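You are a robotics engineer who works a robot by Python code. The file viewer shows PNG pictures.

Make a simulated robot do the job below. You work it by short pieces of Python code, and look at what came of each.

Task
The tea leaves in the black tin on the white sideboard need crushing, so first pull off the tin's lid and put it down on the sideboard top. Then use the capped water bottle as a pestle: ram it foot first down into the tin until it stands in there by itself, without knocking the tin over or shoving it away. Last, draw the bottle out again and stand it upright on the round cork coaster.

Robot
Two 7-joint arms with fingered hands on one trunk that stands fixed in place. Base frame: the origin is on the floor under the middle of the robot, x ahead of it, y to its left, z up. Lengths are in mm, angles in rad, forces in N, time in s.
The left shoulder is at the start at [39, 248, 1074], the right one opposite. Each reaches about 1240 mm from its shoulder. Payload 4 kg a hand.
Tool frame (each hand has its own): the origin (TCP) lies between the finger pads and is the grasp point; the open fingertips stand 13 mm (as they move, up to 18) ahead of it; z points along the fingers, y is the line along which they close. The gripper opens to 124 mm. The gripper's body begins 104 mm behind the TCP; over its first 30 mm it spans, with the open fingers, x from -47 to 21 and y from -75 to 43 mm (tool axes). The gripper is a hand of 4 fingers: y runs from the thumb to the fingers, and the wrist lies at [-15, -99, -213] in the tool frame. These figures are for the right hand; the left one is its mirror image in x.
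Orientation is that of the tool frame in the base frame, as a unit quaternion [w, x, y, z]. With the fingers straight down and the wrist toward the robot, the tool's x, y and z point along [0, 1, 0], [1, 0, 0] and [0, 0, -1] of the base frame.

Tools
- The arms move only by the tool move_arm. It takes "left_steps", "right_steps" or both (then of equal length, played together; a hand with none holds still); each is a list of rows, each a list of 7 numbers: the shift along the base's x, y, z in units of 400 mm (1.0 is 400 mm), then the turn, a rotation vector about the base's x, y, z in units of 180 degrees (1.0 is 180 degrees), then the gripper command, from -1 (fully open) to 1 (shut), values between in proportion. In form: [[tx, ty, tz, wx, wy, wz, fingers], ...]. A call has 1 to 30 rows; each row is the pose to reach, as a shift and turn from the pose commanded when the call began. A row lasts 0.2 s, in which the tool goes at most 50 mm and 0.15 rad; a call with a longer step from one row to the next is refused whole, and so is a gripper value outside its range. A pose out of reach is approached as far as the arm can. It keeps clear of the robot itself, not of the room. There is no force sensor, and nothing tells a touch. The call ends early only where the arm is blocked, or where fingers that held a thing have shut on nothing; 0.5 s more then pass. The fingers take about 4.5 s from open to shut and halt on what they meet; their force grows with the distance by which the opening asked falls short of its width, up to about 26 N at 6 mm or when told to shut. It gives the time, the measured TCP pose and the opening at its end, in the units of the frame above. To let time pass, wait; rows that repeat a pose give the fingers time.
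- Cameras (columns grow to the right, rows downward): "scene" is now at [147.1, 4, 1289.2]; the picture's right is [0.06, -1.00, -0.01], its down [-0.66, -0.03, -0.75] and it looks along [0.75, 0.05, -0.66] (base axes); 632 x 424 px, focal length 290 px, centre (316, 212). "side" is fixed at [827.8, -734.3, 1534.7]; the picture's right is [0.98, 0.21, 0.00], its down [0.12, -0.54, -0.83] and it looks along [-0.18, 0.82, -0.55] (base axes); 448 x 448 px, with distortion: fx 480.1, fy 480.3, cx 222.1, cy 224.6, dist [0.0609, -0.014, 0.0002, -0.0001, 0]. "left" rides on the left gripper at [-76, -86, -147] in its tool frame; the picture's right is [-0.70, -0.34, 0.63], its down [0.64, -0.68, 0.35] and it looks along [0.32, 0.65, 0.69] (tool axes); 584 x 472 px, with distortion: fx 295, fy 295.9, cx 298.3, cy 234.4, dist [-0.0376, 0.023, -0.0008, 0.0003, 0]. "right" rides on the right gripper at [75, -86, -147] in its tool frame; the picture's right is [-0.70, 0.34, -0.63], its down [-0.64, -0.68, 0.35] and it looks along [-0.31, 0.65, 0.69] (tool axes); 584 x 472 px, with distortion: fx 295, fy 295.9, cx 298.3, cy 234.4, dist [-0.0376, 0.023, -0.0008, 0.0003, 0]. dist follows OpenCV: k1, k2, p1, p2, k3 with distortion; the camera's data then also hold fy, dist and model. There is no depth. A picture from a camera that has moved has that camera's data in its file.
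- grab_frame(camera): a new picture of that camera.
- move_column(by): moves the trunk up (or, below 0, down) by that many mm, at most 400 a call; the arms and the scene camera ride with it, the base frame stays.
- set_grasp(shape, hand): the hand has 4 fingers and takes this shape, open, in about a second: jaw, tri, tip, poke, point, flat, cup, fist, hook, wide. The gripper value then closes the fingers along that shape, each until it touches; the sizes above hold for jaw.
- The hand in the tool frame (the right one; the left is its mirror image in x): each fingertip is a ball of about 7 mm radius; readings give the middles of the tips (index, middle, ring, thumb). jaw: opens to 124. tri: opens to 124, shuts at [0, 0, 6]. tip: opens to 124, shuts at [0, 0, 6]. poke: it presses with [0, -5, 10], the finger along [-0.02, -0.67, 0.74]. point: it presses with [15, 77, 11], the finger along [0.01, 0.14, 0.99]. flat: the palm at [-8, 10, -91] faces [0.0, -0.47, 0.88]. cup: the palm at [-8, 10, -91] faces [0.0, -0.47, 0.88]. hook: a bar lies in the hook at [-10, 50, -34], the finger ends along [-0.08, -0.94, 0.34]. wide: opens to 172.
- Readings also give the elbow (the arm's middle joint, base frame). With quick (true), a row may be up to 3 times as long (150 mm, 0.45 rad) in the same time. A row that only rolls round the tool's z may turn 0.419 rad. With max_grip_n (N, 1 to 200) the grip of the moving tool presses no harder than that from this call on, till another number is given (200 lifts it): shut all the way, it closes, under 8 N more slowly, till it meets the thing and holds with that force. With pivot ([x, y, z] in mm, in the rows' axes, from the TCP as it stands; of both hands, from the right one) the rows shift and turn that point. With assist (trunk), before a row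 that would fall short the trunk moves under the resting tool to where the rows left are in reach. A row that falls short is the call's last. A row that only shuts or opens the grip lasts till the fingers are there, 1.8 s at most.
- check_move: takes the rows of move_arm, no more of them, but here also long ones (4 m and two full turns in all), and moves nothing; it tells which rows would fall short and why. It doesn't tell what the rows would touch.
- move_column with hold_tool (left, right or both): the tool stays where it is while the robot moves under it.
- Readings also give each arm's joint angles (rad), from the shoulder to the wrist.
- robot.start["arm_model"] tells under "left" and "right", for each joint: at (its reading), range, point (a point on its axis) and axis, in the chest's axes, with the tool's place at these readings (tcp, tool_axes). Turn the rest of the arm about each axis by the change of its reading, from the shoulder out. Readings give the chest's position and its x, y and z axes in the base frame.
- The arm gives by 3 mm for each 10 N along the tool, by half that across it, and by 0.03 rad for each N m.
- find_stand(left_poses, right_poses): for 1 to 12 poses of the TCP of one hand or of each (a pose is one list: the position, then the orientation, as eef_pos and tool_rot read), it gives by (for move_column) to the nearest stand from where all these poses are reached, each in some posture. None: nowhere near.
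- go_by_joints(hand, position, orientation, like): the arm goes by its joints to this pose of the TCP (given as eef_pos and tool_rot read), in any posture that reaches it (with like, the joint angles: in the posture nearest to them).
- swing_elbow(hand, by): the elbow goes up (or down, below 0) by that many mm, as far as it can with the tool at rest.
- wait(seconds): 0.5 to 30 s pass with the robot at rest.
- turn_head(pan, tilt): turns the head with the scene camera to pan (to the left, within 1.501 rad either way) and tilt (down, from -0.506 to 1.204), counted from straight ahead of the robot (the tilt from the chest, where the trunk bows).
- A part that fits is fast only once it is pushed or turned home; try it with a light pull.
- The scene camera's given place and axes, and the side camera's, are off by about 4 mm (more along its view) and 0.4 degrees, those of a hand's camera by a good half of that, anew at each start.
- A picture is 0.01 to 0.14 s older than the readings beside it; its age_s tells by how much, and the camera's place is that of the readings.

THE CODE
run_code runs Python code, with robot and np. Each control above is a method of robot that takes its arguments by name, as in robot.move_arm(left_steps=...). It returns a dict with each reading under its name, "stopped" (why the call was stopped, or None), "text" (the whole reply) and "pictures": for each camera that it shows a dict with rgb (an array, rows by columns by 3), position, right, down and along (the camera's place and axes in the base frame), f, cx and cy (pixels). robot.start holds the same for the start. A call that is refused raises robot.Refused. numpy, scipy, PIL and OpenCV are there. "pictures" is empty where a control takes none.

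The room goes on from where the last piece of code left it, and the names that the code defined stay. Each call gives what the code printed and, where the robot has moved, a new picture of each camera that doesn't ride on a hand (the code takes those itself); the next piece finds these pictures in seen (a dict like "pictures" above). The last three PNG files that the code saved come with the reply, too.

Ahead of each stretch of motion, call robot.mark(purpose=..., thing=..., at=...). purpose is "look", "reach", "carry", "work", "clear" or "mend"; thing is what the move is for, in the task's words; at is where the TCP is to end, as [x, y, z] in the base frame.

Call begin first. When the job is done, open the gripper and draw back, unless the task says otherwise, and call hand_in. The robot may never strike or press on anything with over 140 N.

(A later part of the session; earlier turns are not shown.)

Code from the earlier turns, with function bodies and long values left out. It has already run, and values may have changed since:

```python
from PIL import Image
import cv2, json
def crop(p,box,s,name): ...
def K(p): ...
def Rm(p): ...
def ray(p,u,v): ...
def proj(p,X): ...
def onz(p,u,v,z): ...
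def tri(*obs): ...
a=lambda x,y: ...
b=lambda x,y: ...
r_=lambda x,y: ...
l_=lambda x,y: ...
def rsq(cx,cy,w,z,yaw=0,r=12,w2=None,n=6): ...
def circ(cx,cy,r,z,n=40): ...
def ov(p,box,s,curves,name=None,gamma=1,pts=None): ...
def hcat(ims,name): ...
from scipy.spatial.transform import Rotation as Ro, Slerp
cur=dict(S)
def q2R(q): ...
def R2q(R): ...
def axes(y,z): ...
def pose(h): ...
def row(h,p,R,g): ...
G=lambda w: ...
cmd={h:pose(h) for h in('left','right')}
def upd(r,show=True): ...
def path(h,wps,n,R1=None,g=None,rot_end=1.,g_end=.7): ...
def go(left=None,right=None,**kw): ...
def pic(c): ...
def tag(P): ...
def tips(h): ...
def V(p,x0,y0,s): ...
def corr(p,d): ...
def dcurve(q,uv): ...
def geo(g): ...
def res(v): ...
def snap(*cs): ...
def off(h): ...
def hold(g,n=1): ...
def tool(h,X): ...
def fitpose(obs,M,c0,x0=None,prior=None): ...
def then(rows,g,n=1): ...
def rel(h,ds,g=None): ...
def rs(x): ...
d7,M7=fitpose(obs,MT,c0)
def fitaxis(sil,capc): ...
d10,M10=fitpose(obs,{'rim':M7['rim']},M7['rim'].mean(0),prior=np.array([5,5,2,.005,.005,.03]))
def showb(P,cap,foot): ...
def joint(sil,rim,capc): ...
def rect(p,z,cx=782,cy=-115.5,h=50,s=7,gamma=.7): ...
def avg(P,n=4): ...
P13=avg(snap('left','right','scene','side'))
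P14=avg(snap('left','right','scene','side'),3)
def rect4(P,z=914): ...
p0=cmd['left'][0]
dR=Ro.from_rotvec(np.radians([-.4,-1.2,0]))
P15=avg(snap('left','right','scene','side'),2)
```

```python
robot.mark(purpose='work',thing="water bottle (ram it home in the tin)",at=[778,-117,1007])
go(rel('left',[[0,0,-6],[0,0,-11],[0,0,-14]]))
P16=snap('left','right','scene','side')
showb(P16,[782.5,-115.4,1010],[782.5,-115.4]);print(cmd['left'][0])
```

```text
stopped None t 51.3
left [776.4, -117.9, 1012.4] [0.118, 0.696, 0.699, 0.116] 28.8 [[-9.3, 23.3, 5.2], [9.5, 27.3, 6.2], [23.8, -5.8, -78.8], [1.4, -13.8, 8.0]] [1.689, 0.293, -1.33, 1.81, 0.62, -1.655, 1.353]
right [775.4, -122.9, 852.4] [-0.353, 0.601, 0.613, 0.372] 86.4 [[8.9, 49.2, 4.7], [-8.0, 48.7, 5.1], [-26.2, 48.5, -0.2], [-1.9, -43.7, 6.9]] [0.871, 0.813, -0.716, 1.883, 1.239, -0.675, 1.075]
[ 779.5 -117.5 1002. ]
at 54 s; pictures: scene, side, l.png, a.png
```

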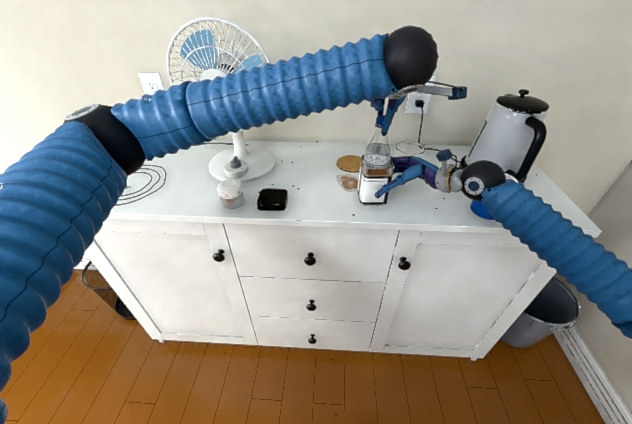

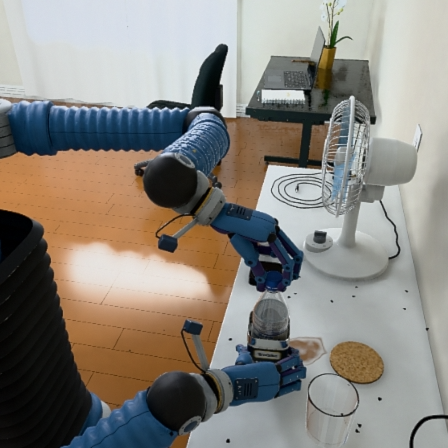

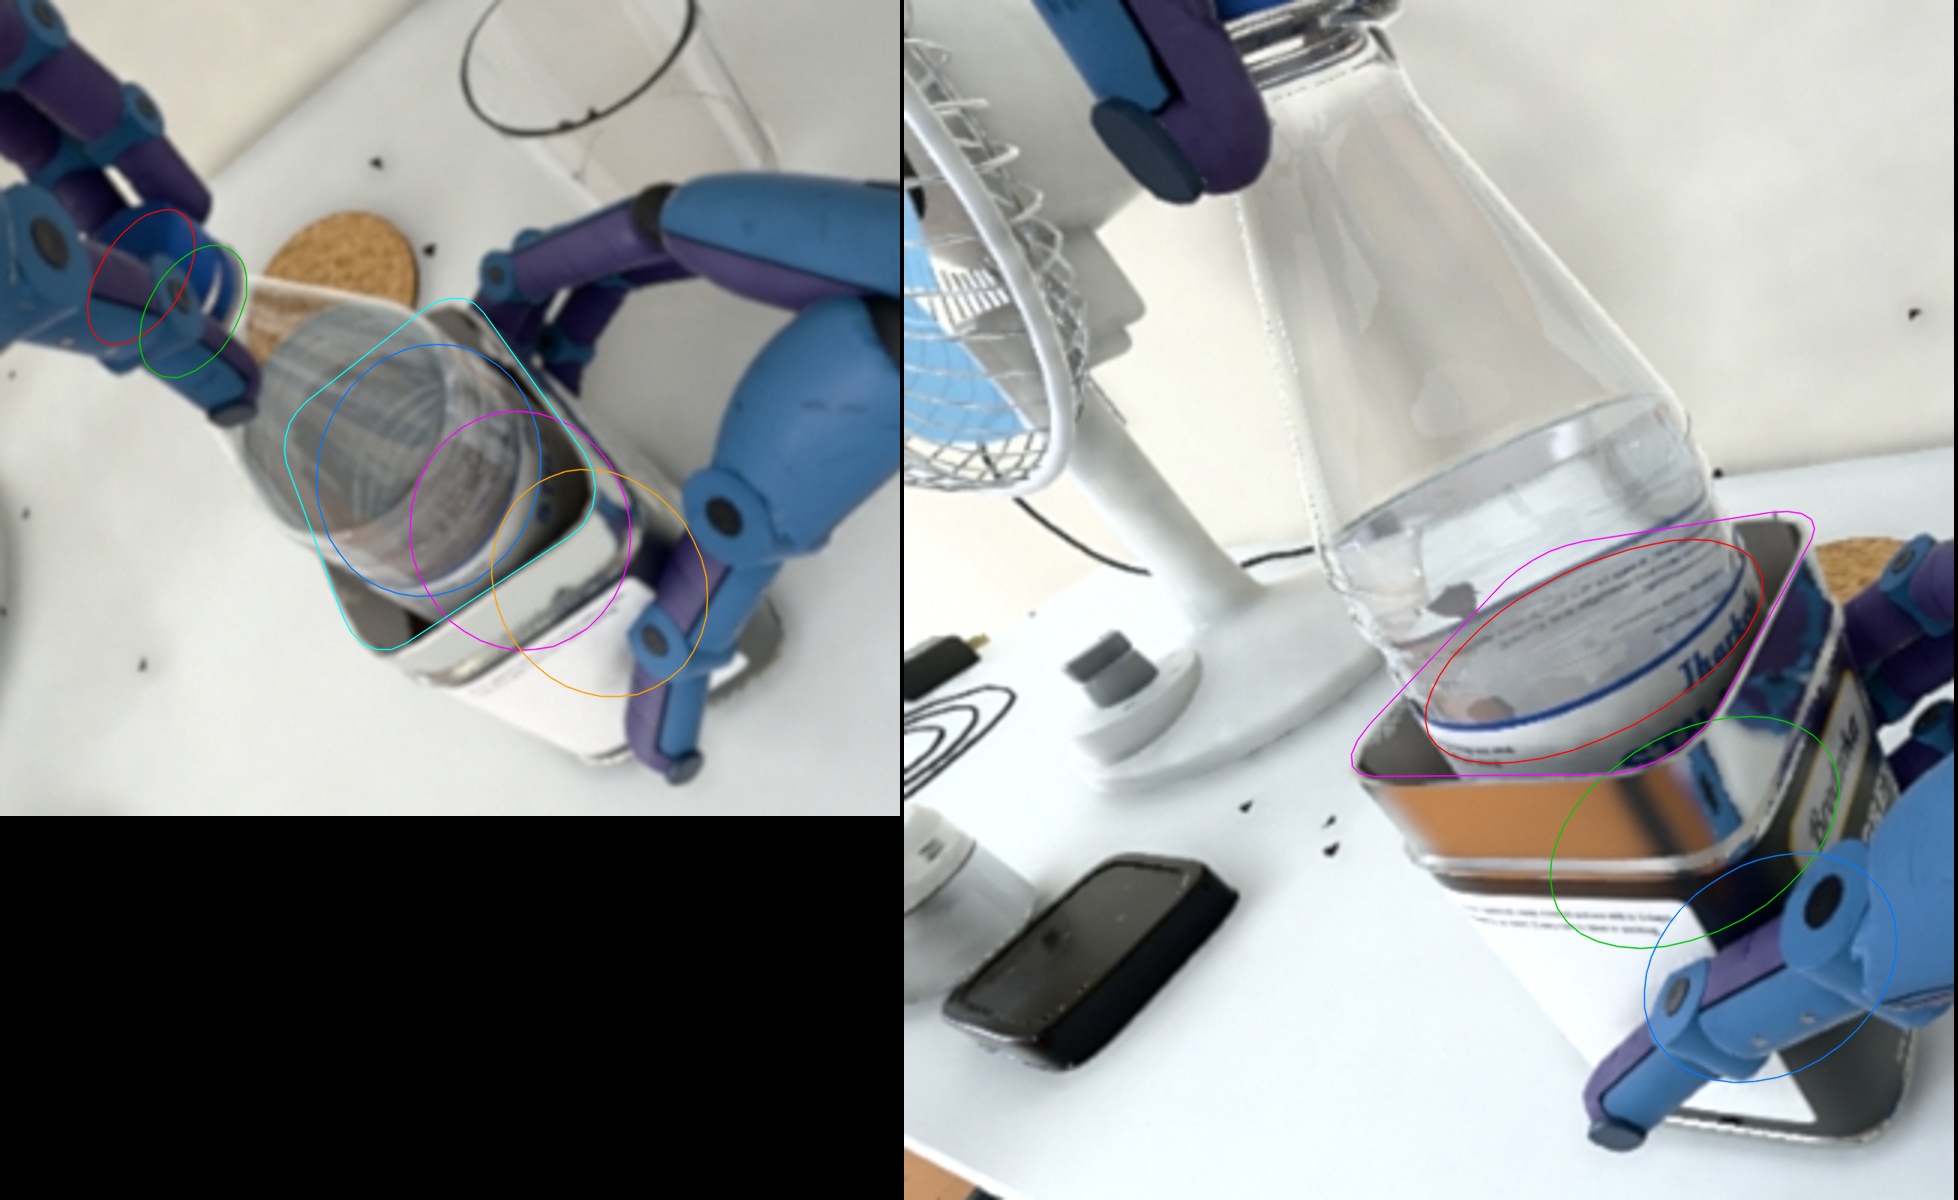

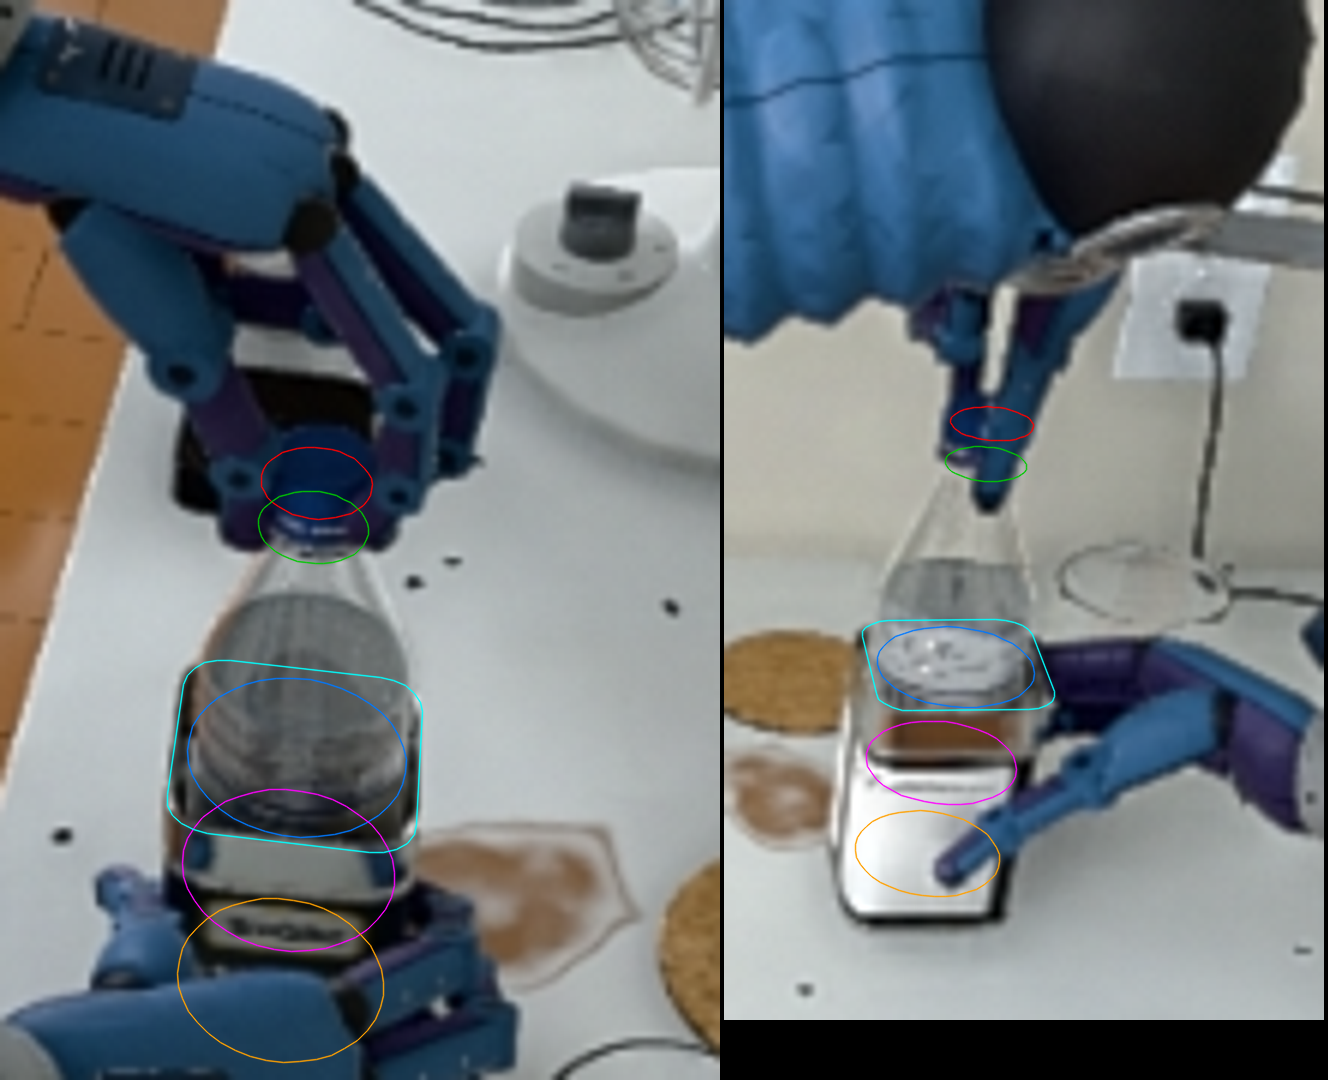

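```python
robot.mark(purpose='clear',thing="water bottle (let it stand in the tin)",at=[778,-117,1017])
go(rel('left',[[0,0,12.5]]))
go(hold(G(52),4),hold(G(98),4))
P17=snap('left','right','scene','side')
ov(P17['left'],(0,0,584,472),2,[],'l.png');ov(P17['side'],(170,150,448,448),4,[],'a.png');ov(P17['scene'],(40,110,632,424),3,[],'b.png')
```

```text
stopped None t 55.6
left [777.6, -118.2, 1014.5] [0.114, 0.696, 0.699, 0.116] 27.1 [[-9.0, 21.8, 5.3], [8.2, 26.7, 6.4], [23.8, -5.8, -78.8], [0.9, -14.2, 7.7]] [1.702, 0.291, -1.333, 1.803, 0.637, -1.656, 1.353]
right [775.8, -123.0, 852.8] [-0.352, 0.603, 0.612, 0.372] 87.0 [[8.9, 49.2, 4.7], [-10.1, 49.7, 5.2], [-26.2, 48.5, -0.2], [-0.8, -42.9, 7.9]] [0.871, 0.815, -0.716, 1.887, 1.236, -0.679, 1.082]
stopped None t 58.0
left [777.9, -118.5, 1015.0] [0.115, 0.696, 0.699, 0.115] 52.5 [[-8.6, 33.1, 5.1], [8.4, 33.1, 4.4], [23.5, -10.1, -66.9], [0.1, -33.9, 6.0]] [1.703, 0.291, -1.332, 1.803, 0.637, -1.656, 1.351]
right [775.2, -123.9, 851.9] [-0.354, 0.603, 0.611, 0.371] 99.5 [[8.1, 55.9, 4.6], [-8.8, 56.0, 5.4], [-26.9, 57.0, -0.5], [-0.5, -56.5, 4.4]] [0.873, 0.815, -0.716, 1.885, 1.237, -0.681, 1.082]
at 61 s; pictures: scene, side, l.png, a.png, b.png
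```

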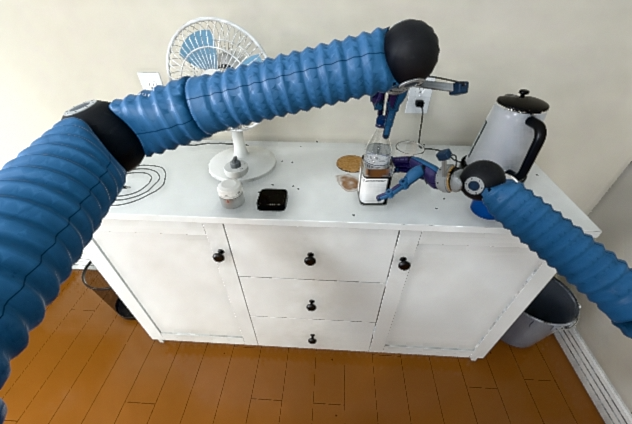

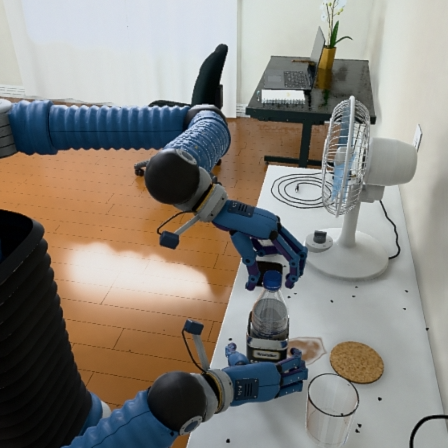

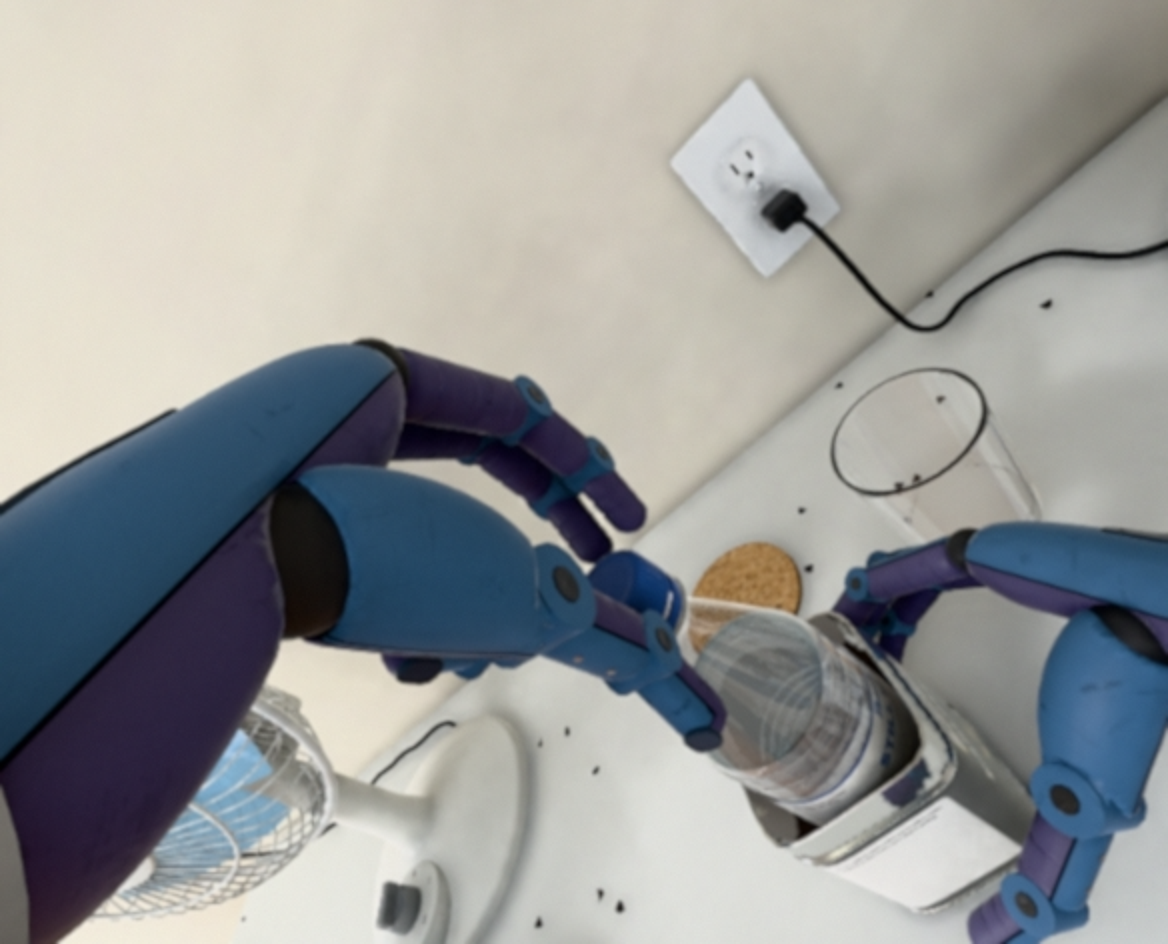

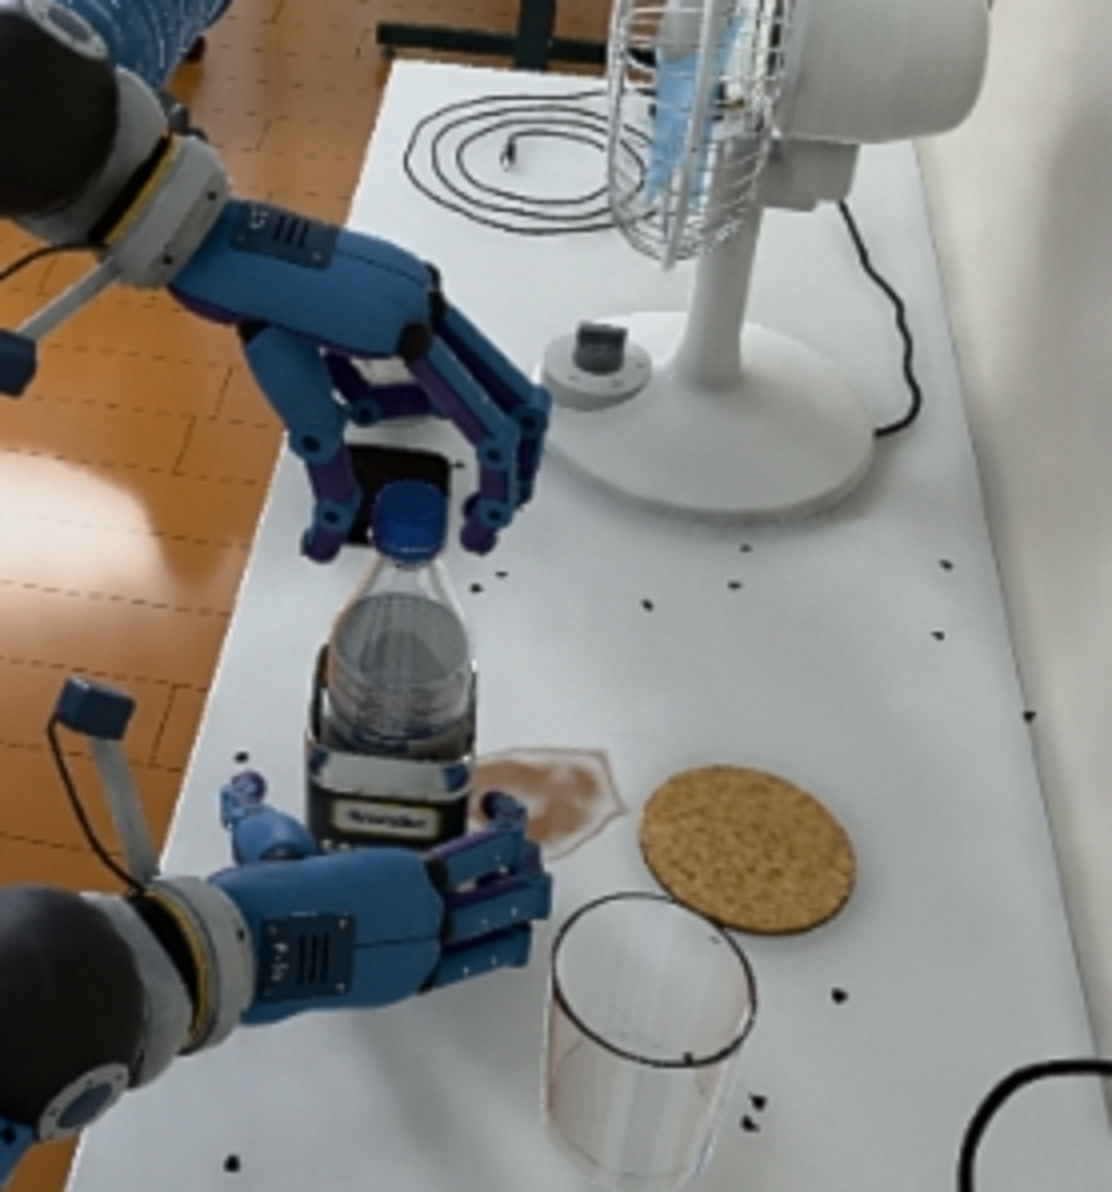

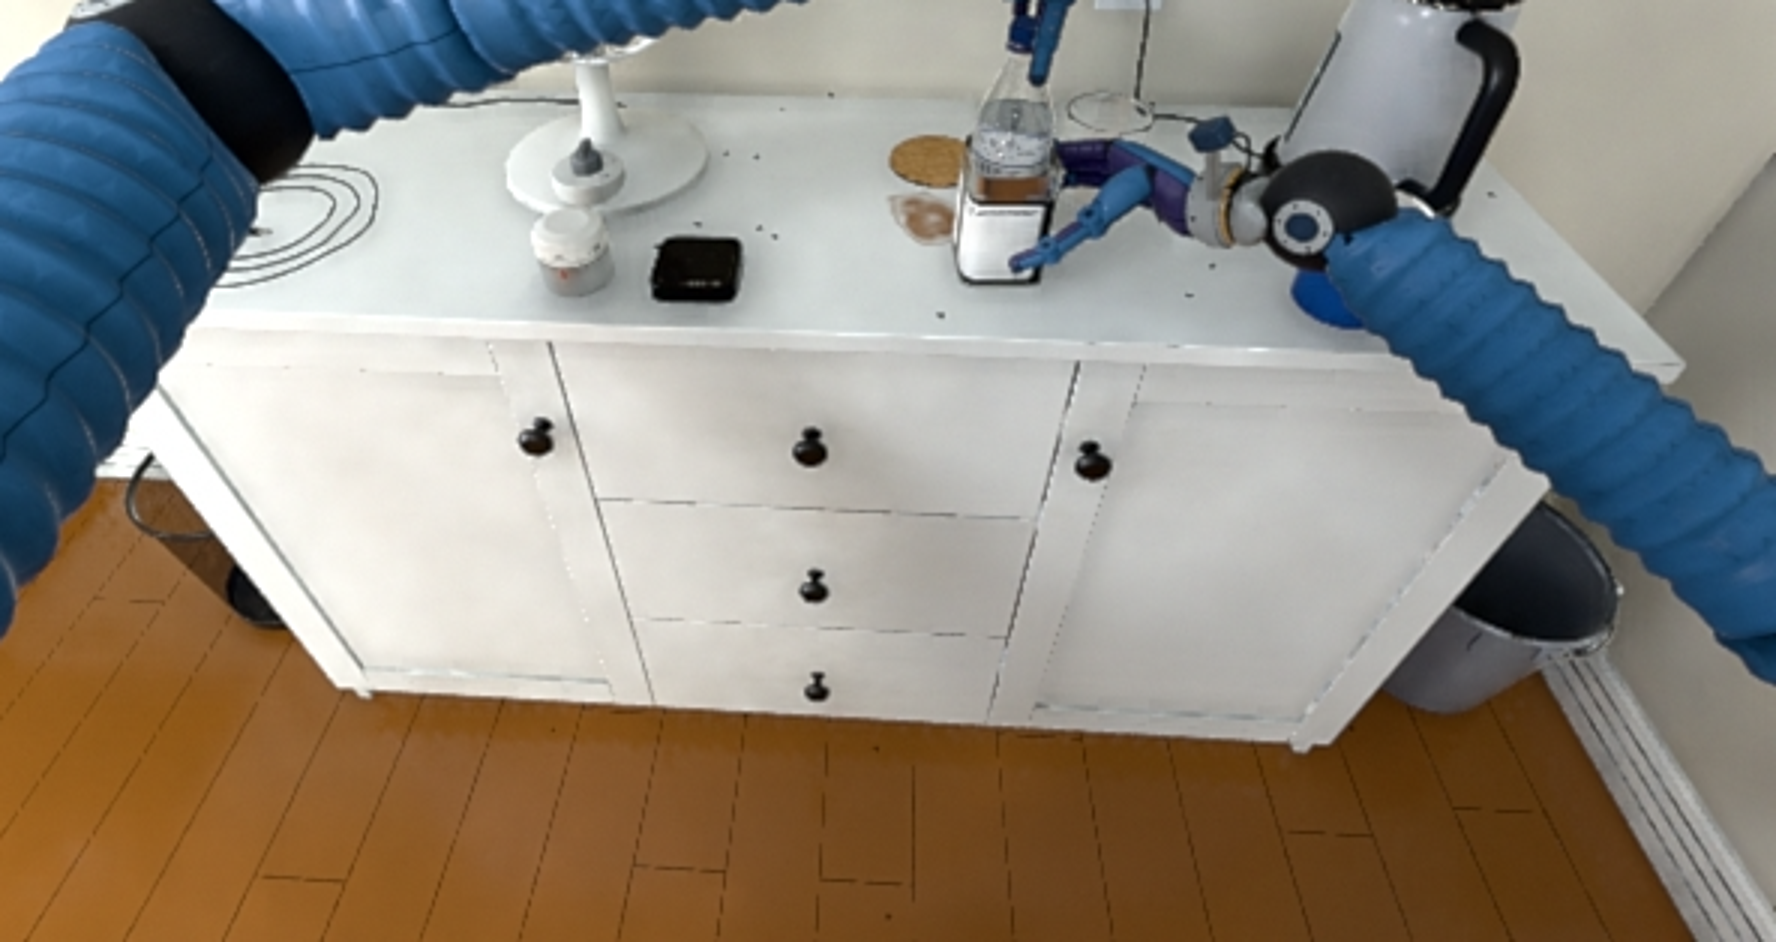

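```python
L=V(P17['left'],0,0,2);Sd=V(P17['side'],170,150,4);Sc=V(P17['scene'],40,110,3)
print(tri(L(609,592),Sd(412,503)), tri(V(P15['left'],260,200,3)(146,283),V(P15['side'],220,200,6)(320,460)))
cc=[circ(785.5,-115.4,15.3,1025),circ(785.5,-115.4,15.3,1009),circ(785,-115.4,32.2,920.5),M10['rim'],M7['foot']]
hcat([ov(P17['left'],(260,230,530,472),4,cc),ov(P17['side'],(235,255,310,375),7,cc)],'a.png')
hcat([ov(P17['right'],(50,0,370,420),2,cc[1:]),ov(P16['right'],(50,0,370,420),2,cc[1:]),ov(P17['scene'],(345,100,425,215),7,cc)],'b.png')
```

```text
(array([ 781.8, -114.4, 1025.2]), [1.5, 1.5]) (array([ 782.6, -116.5, 1025.3]), [1.4, 1.4])
at 61 s; pictures: a.png, b.png
```

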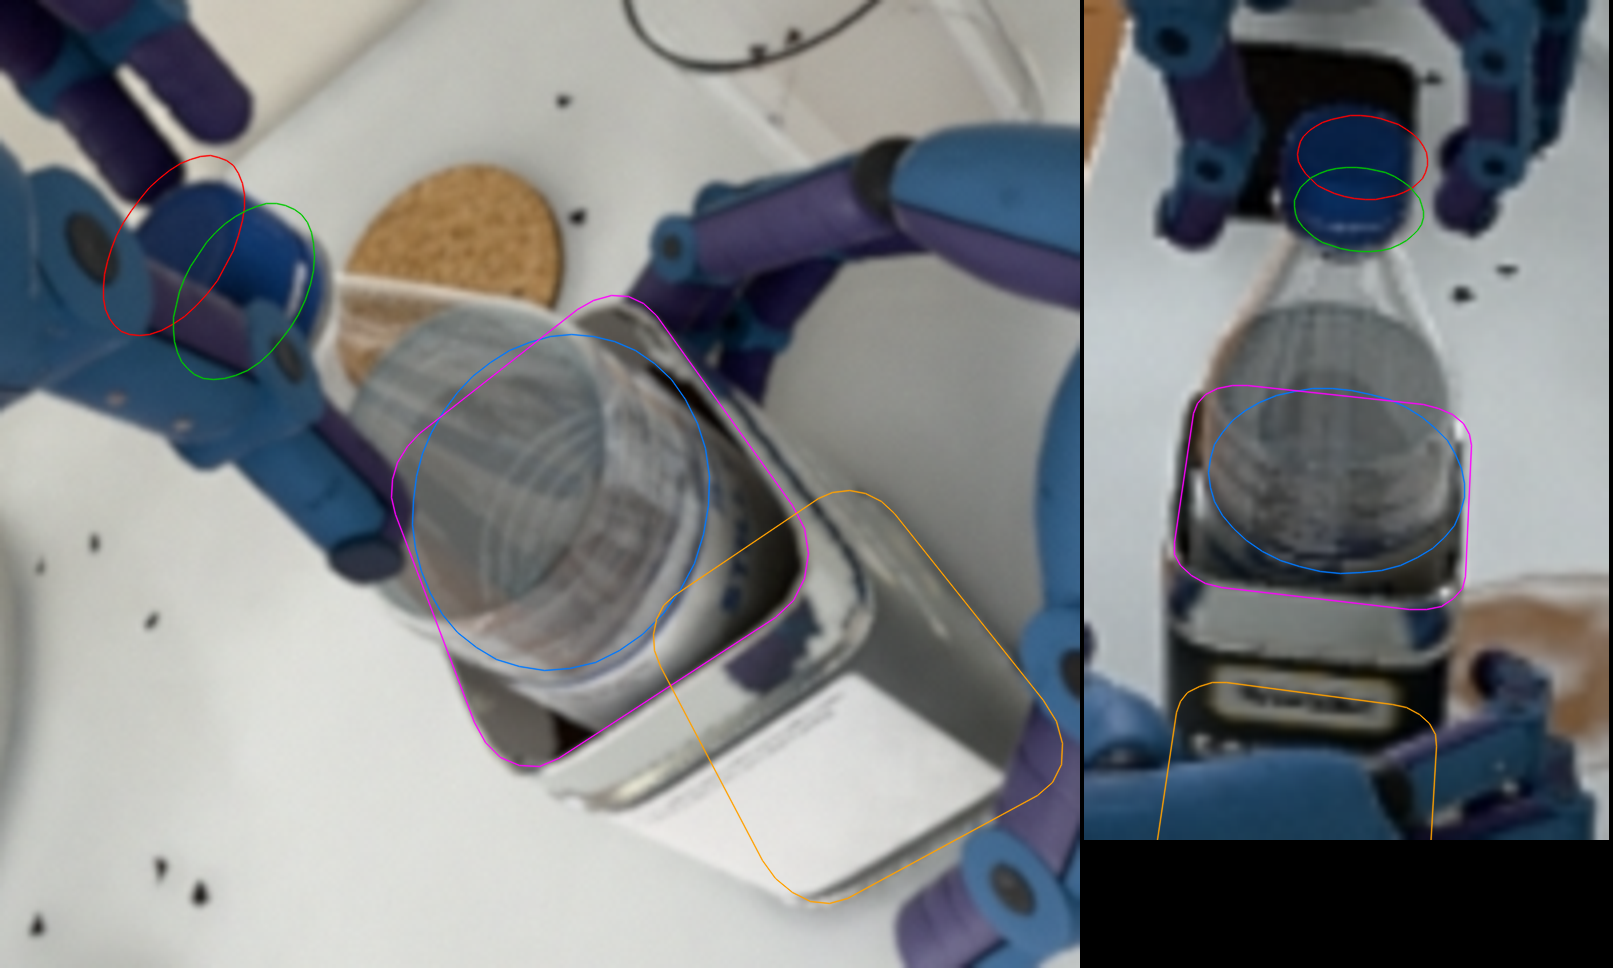

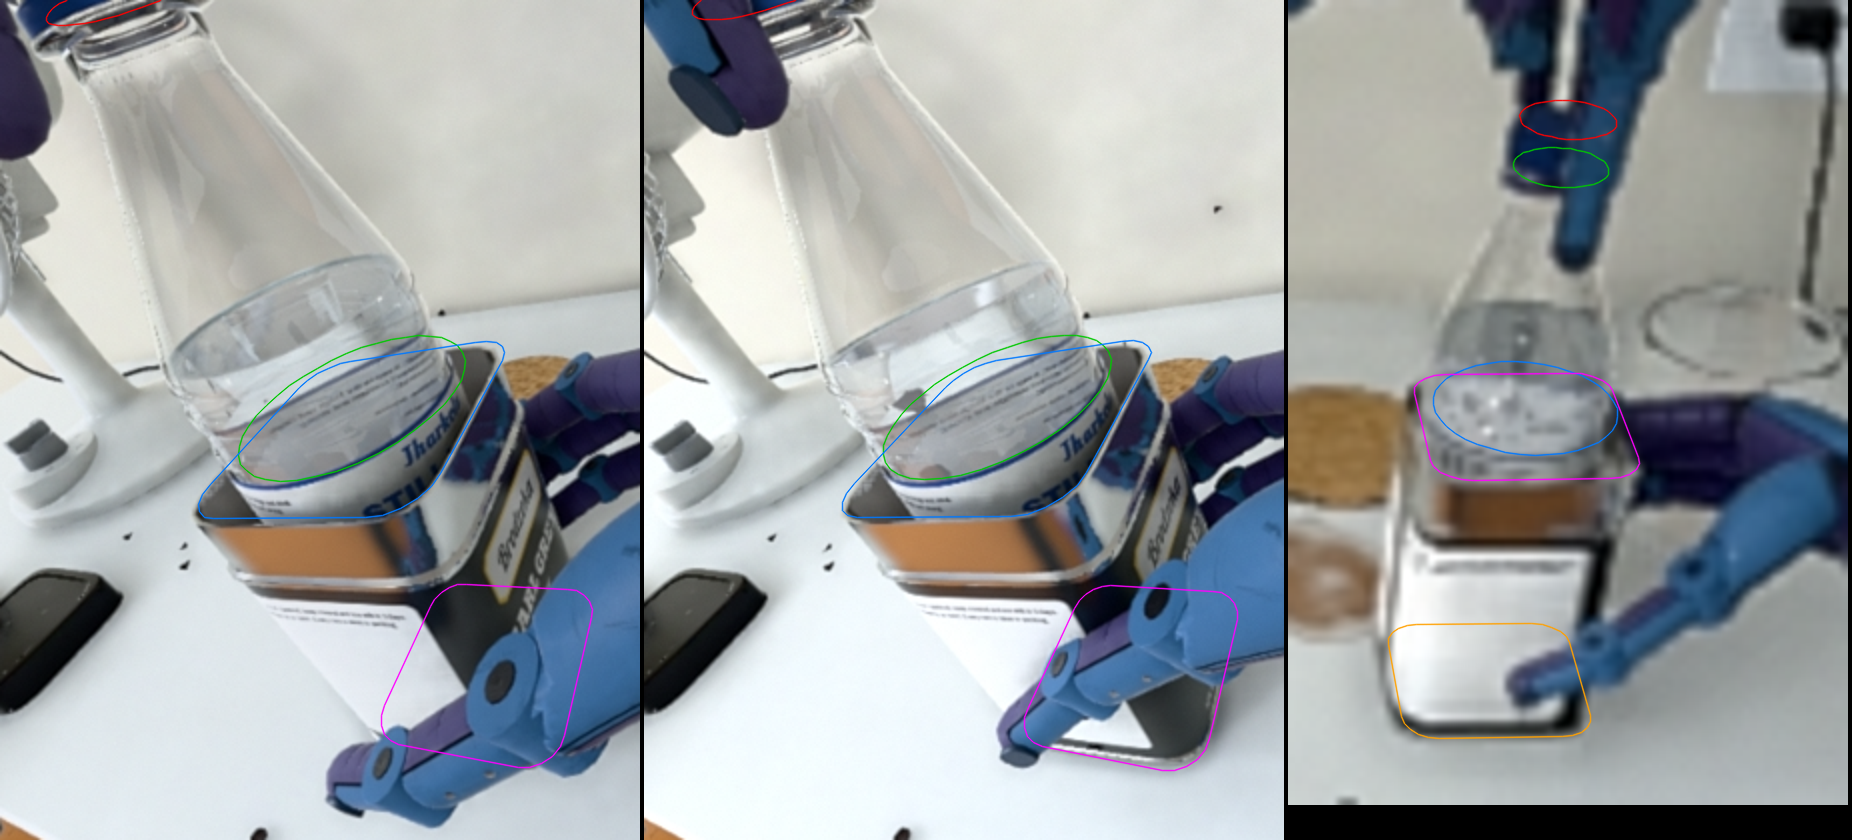

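```python
robot.mark(purpose='reach',thing="black tin (to steady it) and the bottle's cap",at=[778,-115,1015])
go(None,then(rel('right',[[-1,0,0]],G(90)),G(70),2),max_grip_n=10)
rows=rel('left',[[0,2,-.5]],G(46))+rel('left',[[0,3,-1]],G(40))+rel('left',[[0,3,-1]],G(35))+rel('left',[[0,3,-.8],[0,3,-.4],[0,3,0],[0,3,.4]],G(14))
go(then(rows,G(14)))
print(tips('left'))
if 22<cur['left_grip_width']<34:
    robot.mark(purpose='work',thing="water bottle (draw it out of the tin)",at=[778,-115,1140])
    p0=cmd['left'][0];go(path('left',[p0+[0,0,125]],13))
P18=snap('left','right','scene','side')
showb(P18,[782.5,-114.5,cur['left_eef_pos'][2]-1],[782.5,-114.5]);print(cmd['left'][0])
```

```text
stopped None t 63.0
left [777.8, -118.5, 1014.9] [0.115, 0.696, 0.699, 0.115] 52.5 [[-8.6, 33.1, 5.1], [8.4, 33.1, 4.4], [23.5, -10.1, -66.9], [0.1, -33.9, 6.0]] [1.703, 0.291, -1.332, 1.803, 0.637, -1.656, 1.351]
right [775.3, -123.9, 851.8] [-0.353, 0.602, 0.612, 0.373] 84.0 [[8.3, 45.8, 4.9], [-8.8, 47.2, 5.3], [-26.7, 46.1, 0.0], [-1.3, -48.2, 6.9]] [0.871, 0.815, -0.716, 1.885, 1.236, -0.677, 1.082]
stopped None t 66.5
left [776.7, -113.7, 1016.8] [0.115, 0.696, 0.699, 0.115] 29.6 [[-8.7, 23.2, 4.0], [9.9, 26.6, 4.8], [23.5, -7.2, -79.4], [0.3, -15.5, 7.8]] [1.702, 0.298, -1.328, 1.808, 0.639, -1.658, 1.349]
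right [775.4, -123.9, 851.9] [-0.353, 0.602, 0.612, 0.372] 83.8 [[8.3, 45.8, 4.9], [-8.8, 47.2, 5.3], [-25.7, 45.1, -0.7], [0.1, -47.5, 8.0]] [0.871, 0.815, -0.716, 1.885, 1.237, -0.679, 1.082]
[[ 799.992 -122.3   1020.465]
 [ 803.391 -103.685 1020.786]
 [ 744.294  -90.285 1089.67 ]
 [ 764.523 -113.46  1004.437]]
stopped None t 70.4
left [778.6, -114.4, 1144.2] [0.115, 0.696, 0.699, 0.115] 25.9 [[-8.7, 23.2, 4.0], [9.9, 26.6, 4.8], [23.5, -7.2, -79.4], [0.8, -15.2, 7.0]] [1.841, 0.264, -1.237, 1.717, 0.77, -1.709, 1.255]
right [775.3, -124.0, 851.9] [-0.353, 0.603, 0.612, 0.372] 83.8 [[8.3, 45.8, 4.9], [-8.9, 45.7, 4.4], [-25.7, 45.1, -0.7], [0.1, -47.5, 8.0]] [0.874, 0.815, -0.716, 1.888, 1.236, -0.681, 1.084]
[ 779.5 -114.5 1139.9]
at 73 s; pictures: scene, side, l.png, a.png
```

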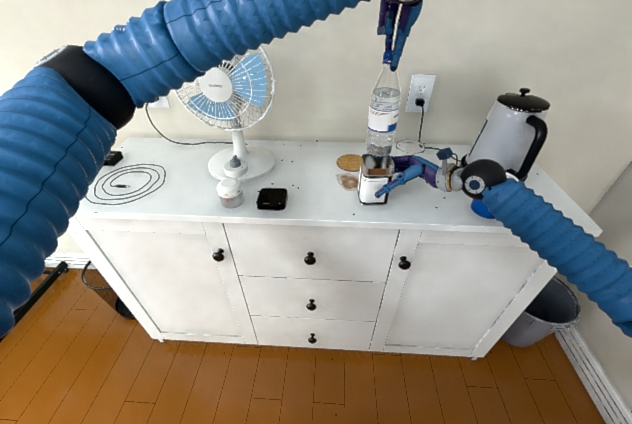

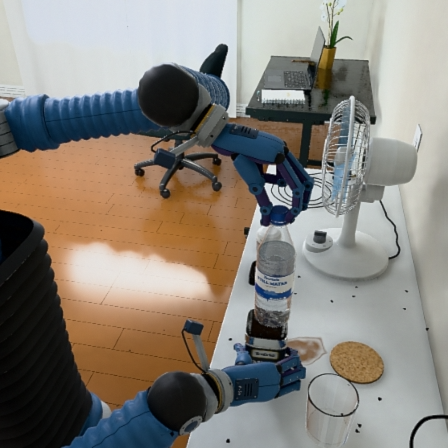

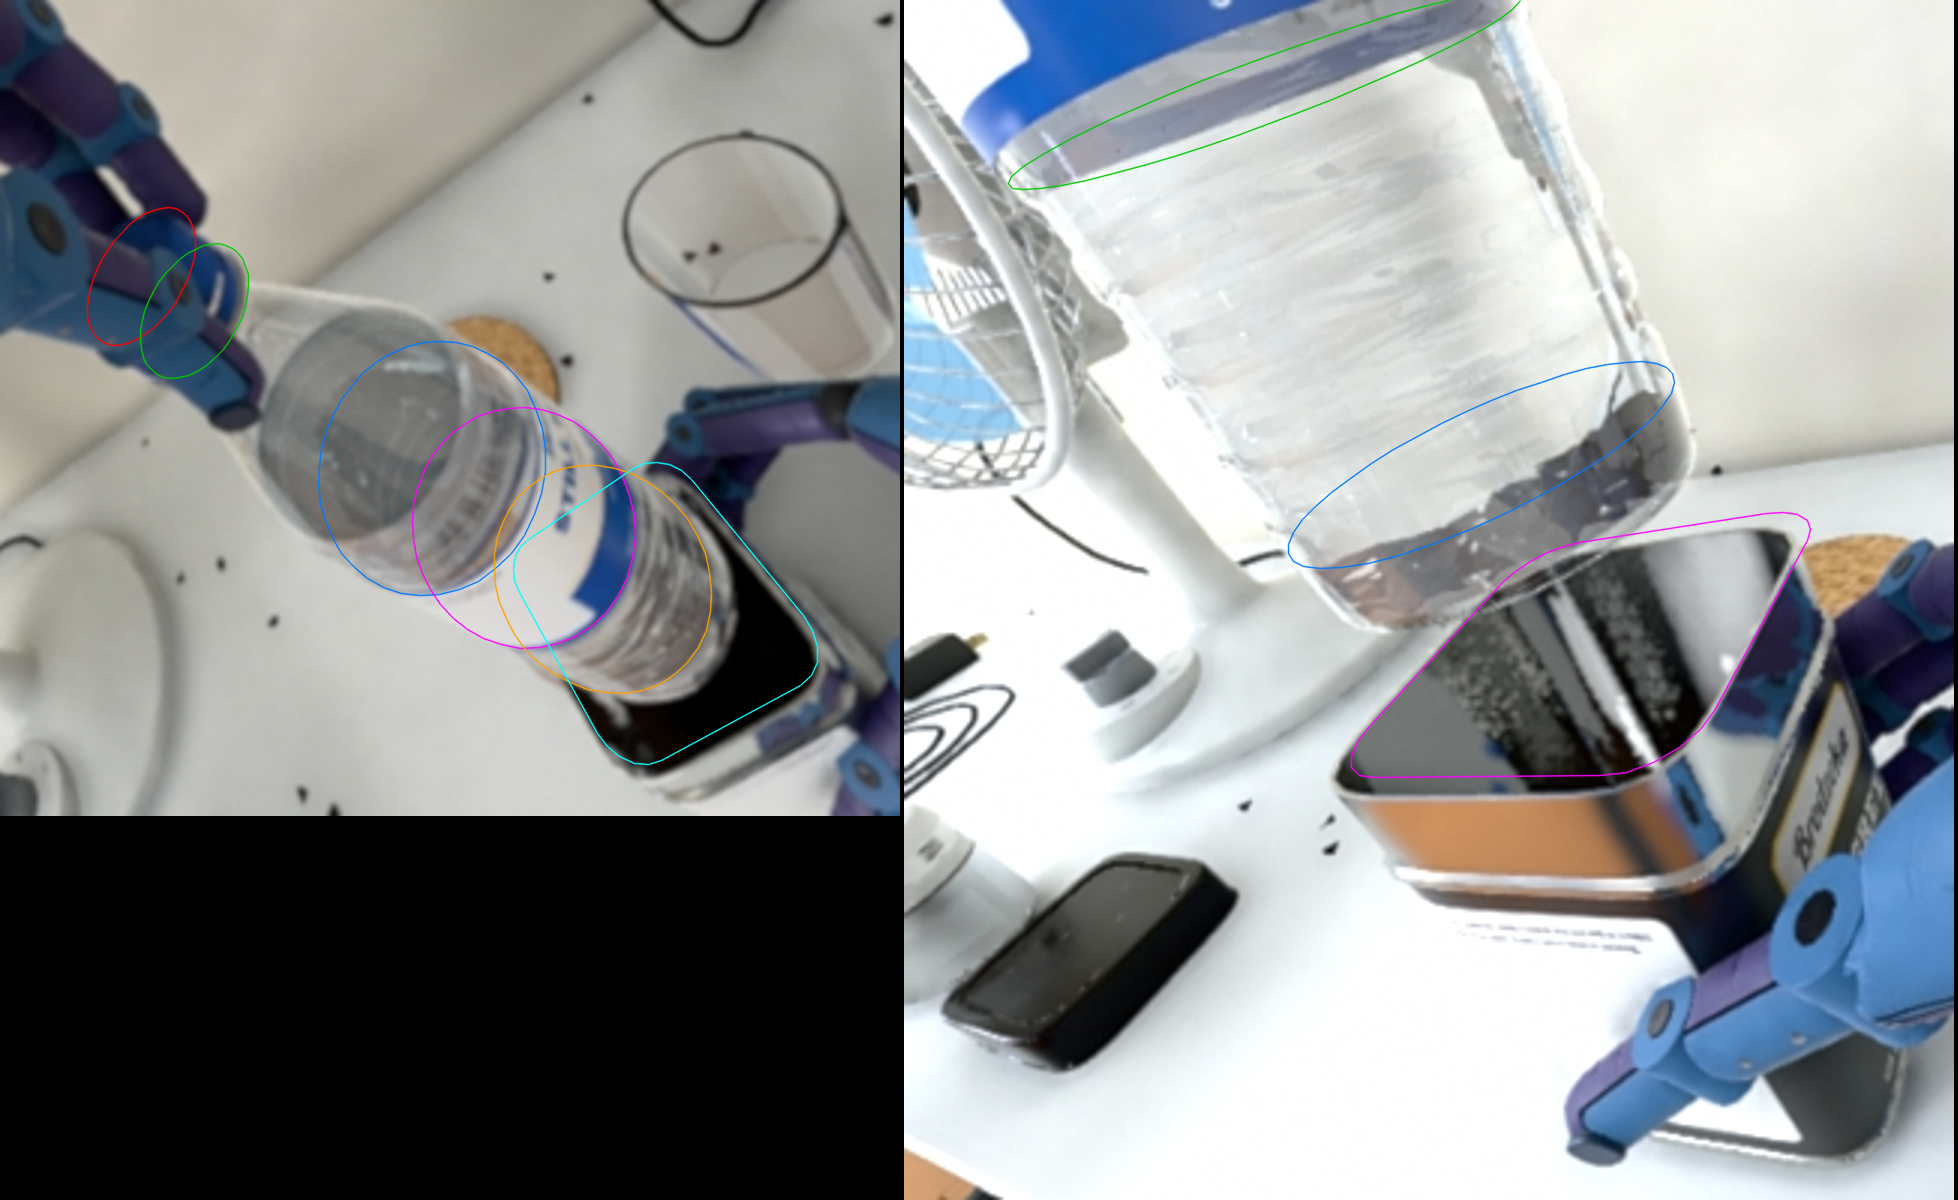

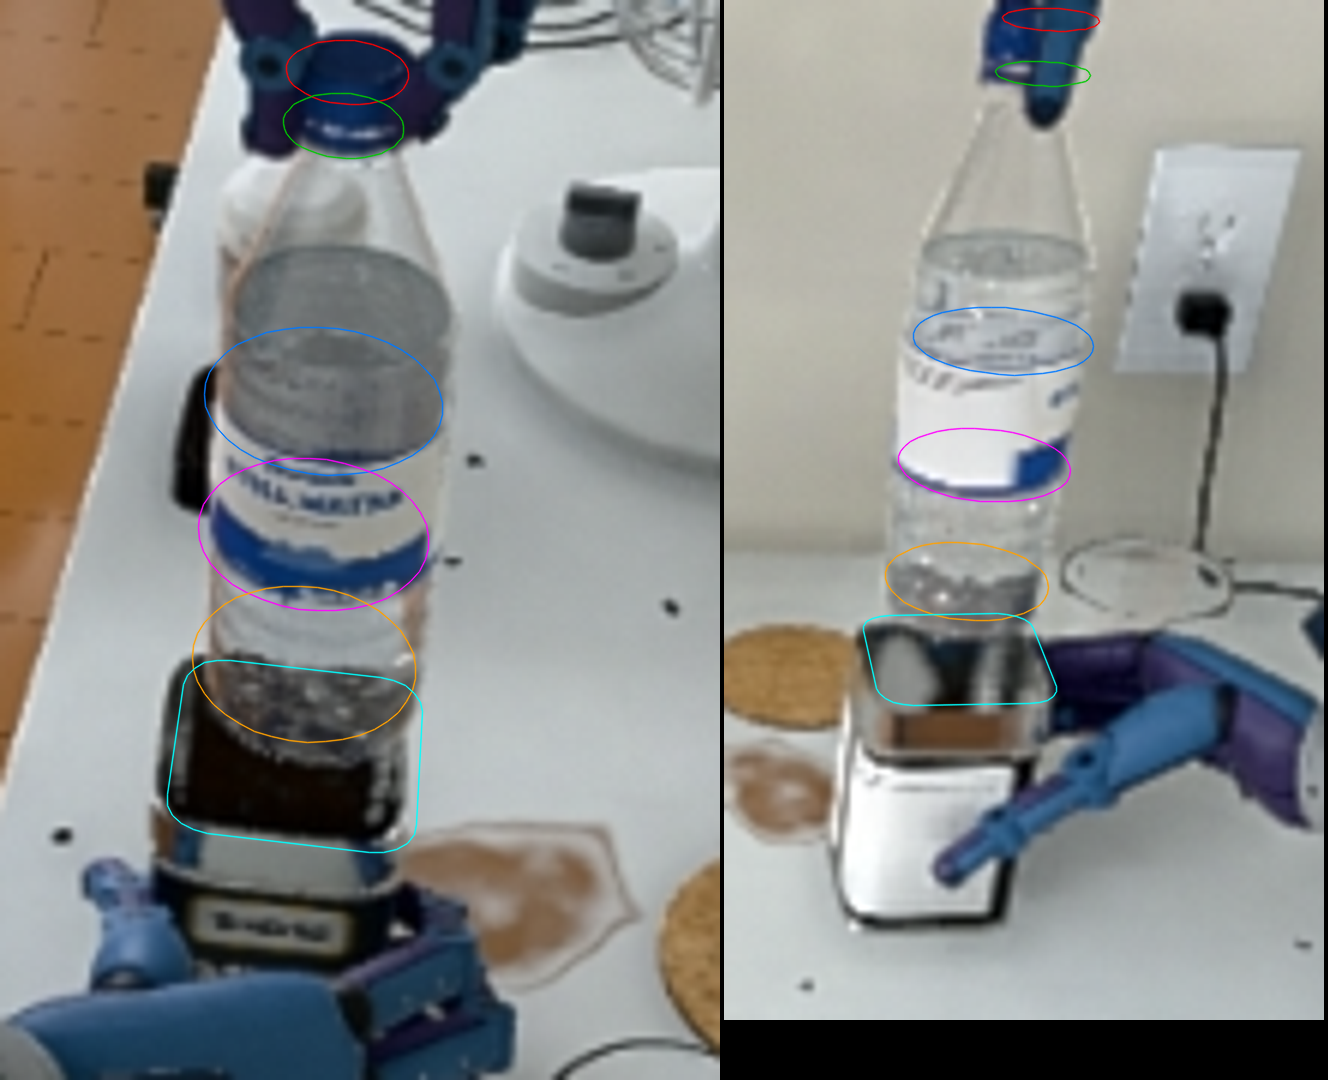

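```python
P19=avg(snap('left','right','scene','side'),2)
ov(P19['right'],(100,100,300,240),7,[],'r.png')
hcat([ov(P19['side'],(240,280,305,350),12,[],gamma=.6),ov(P19['left'],(420,330,545,470),6,[],gamma=.4)],'a.png')
```

```text
at 76 s; pictures: r.png, a.png
```

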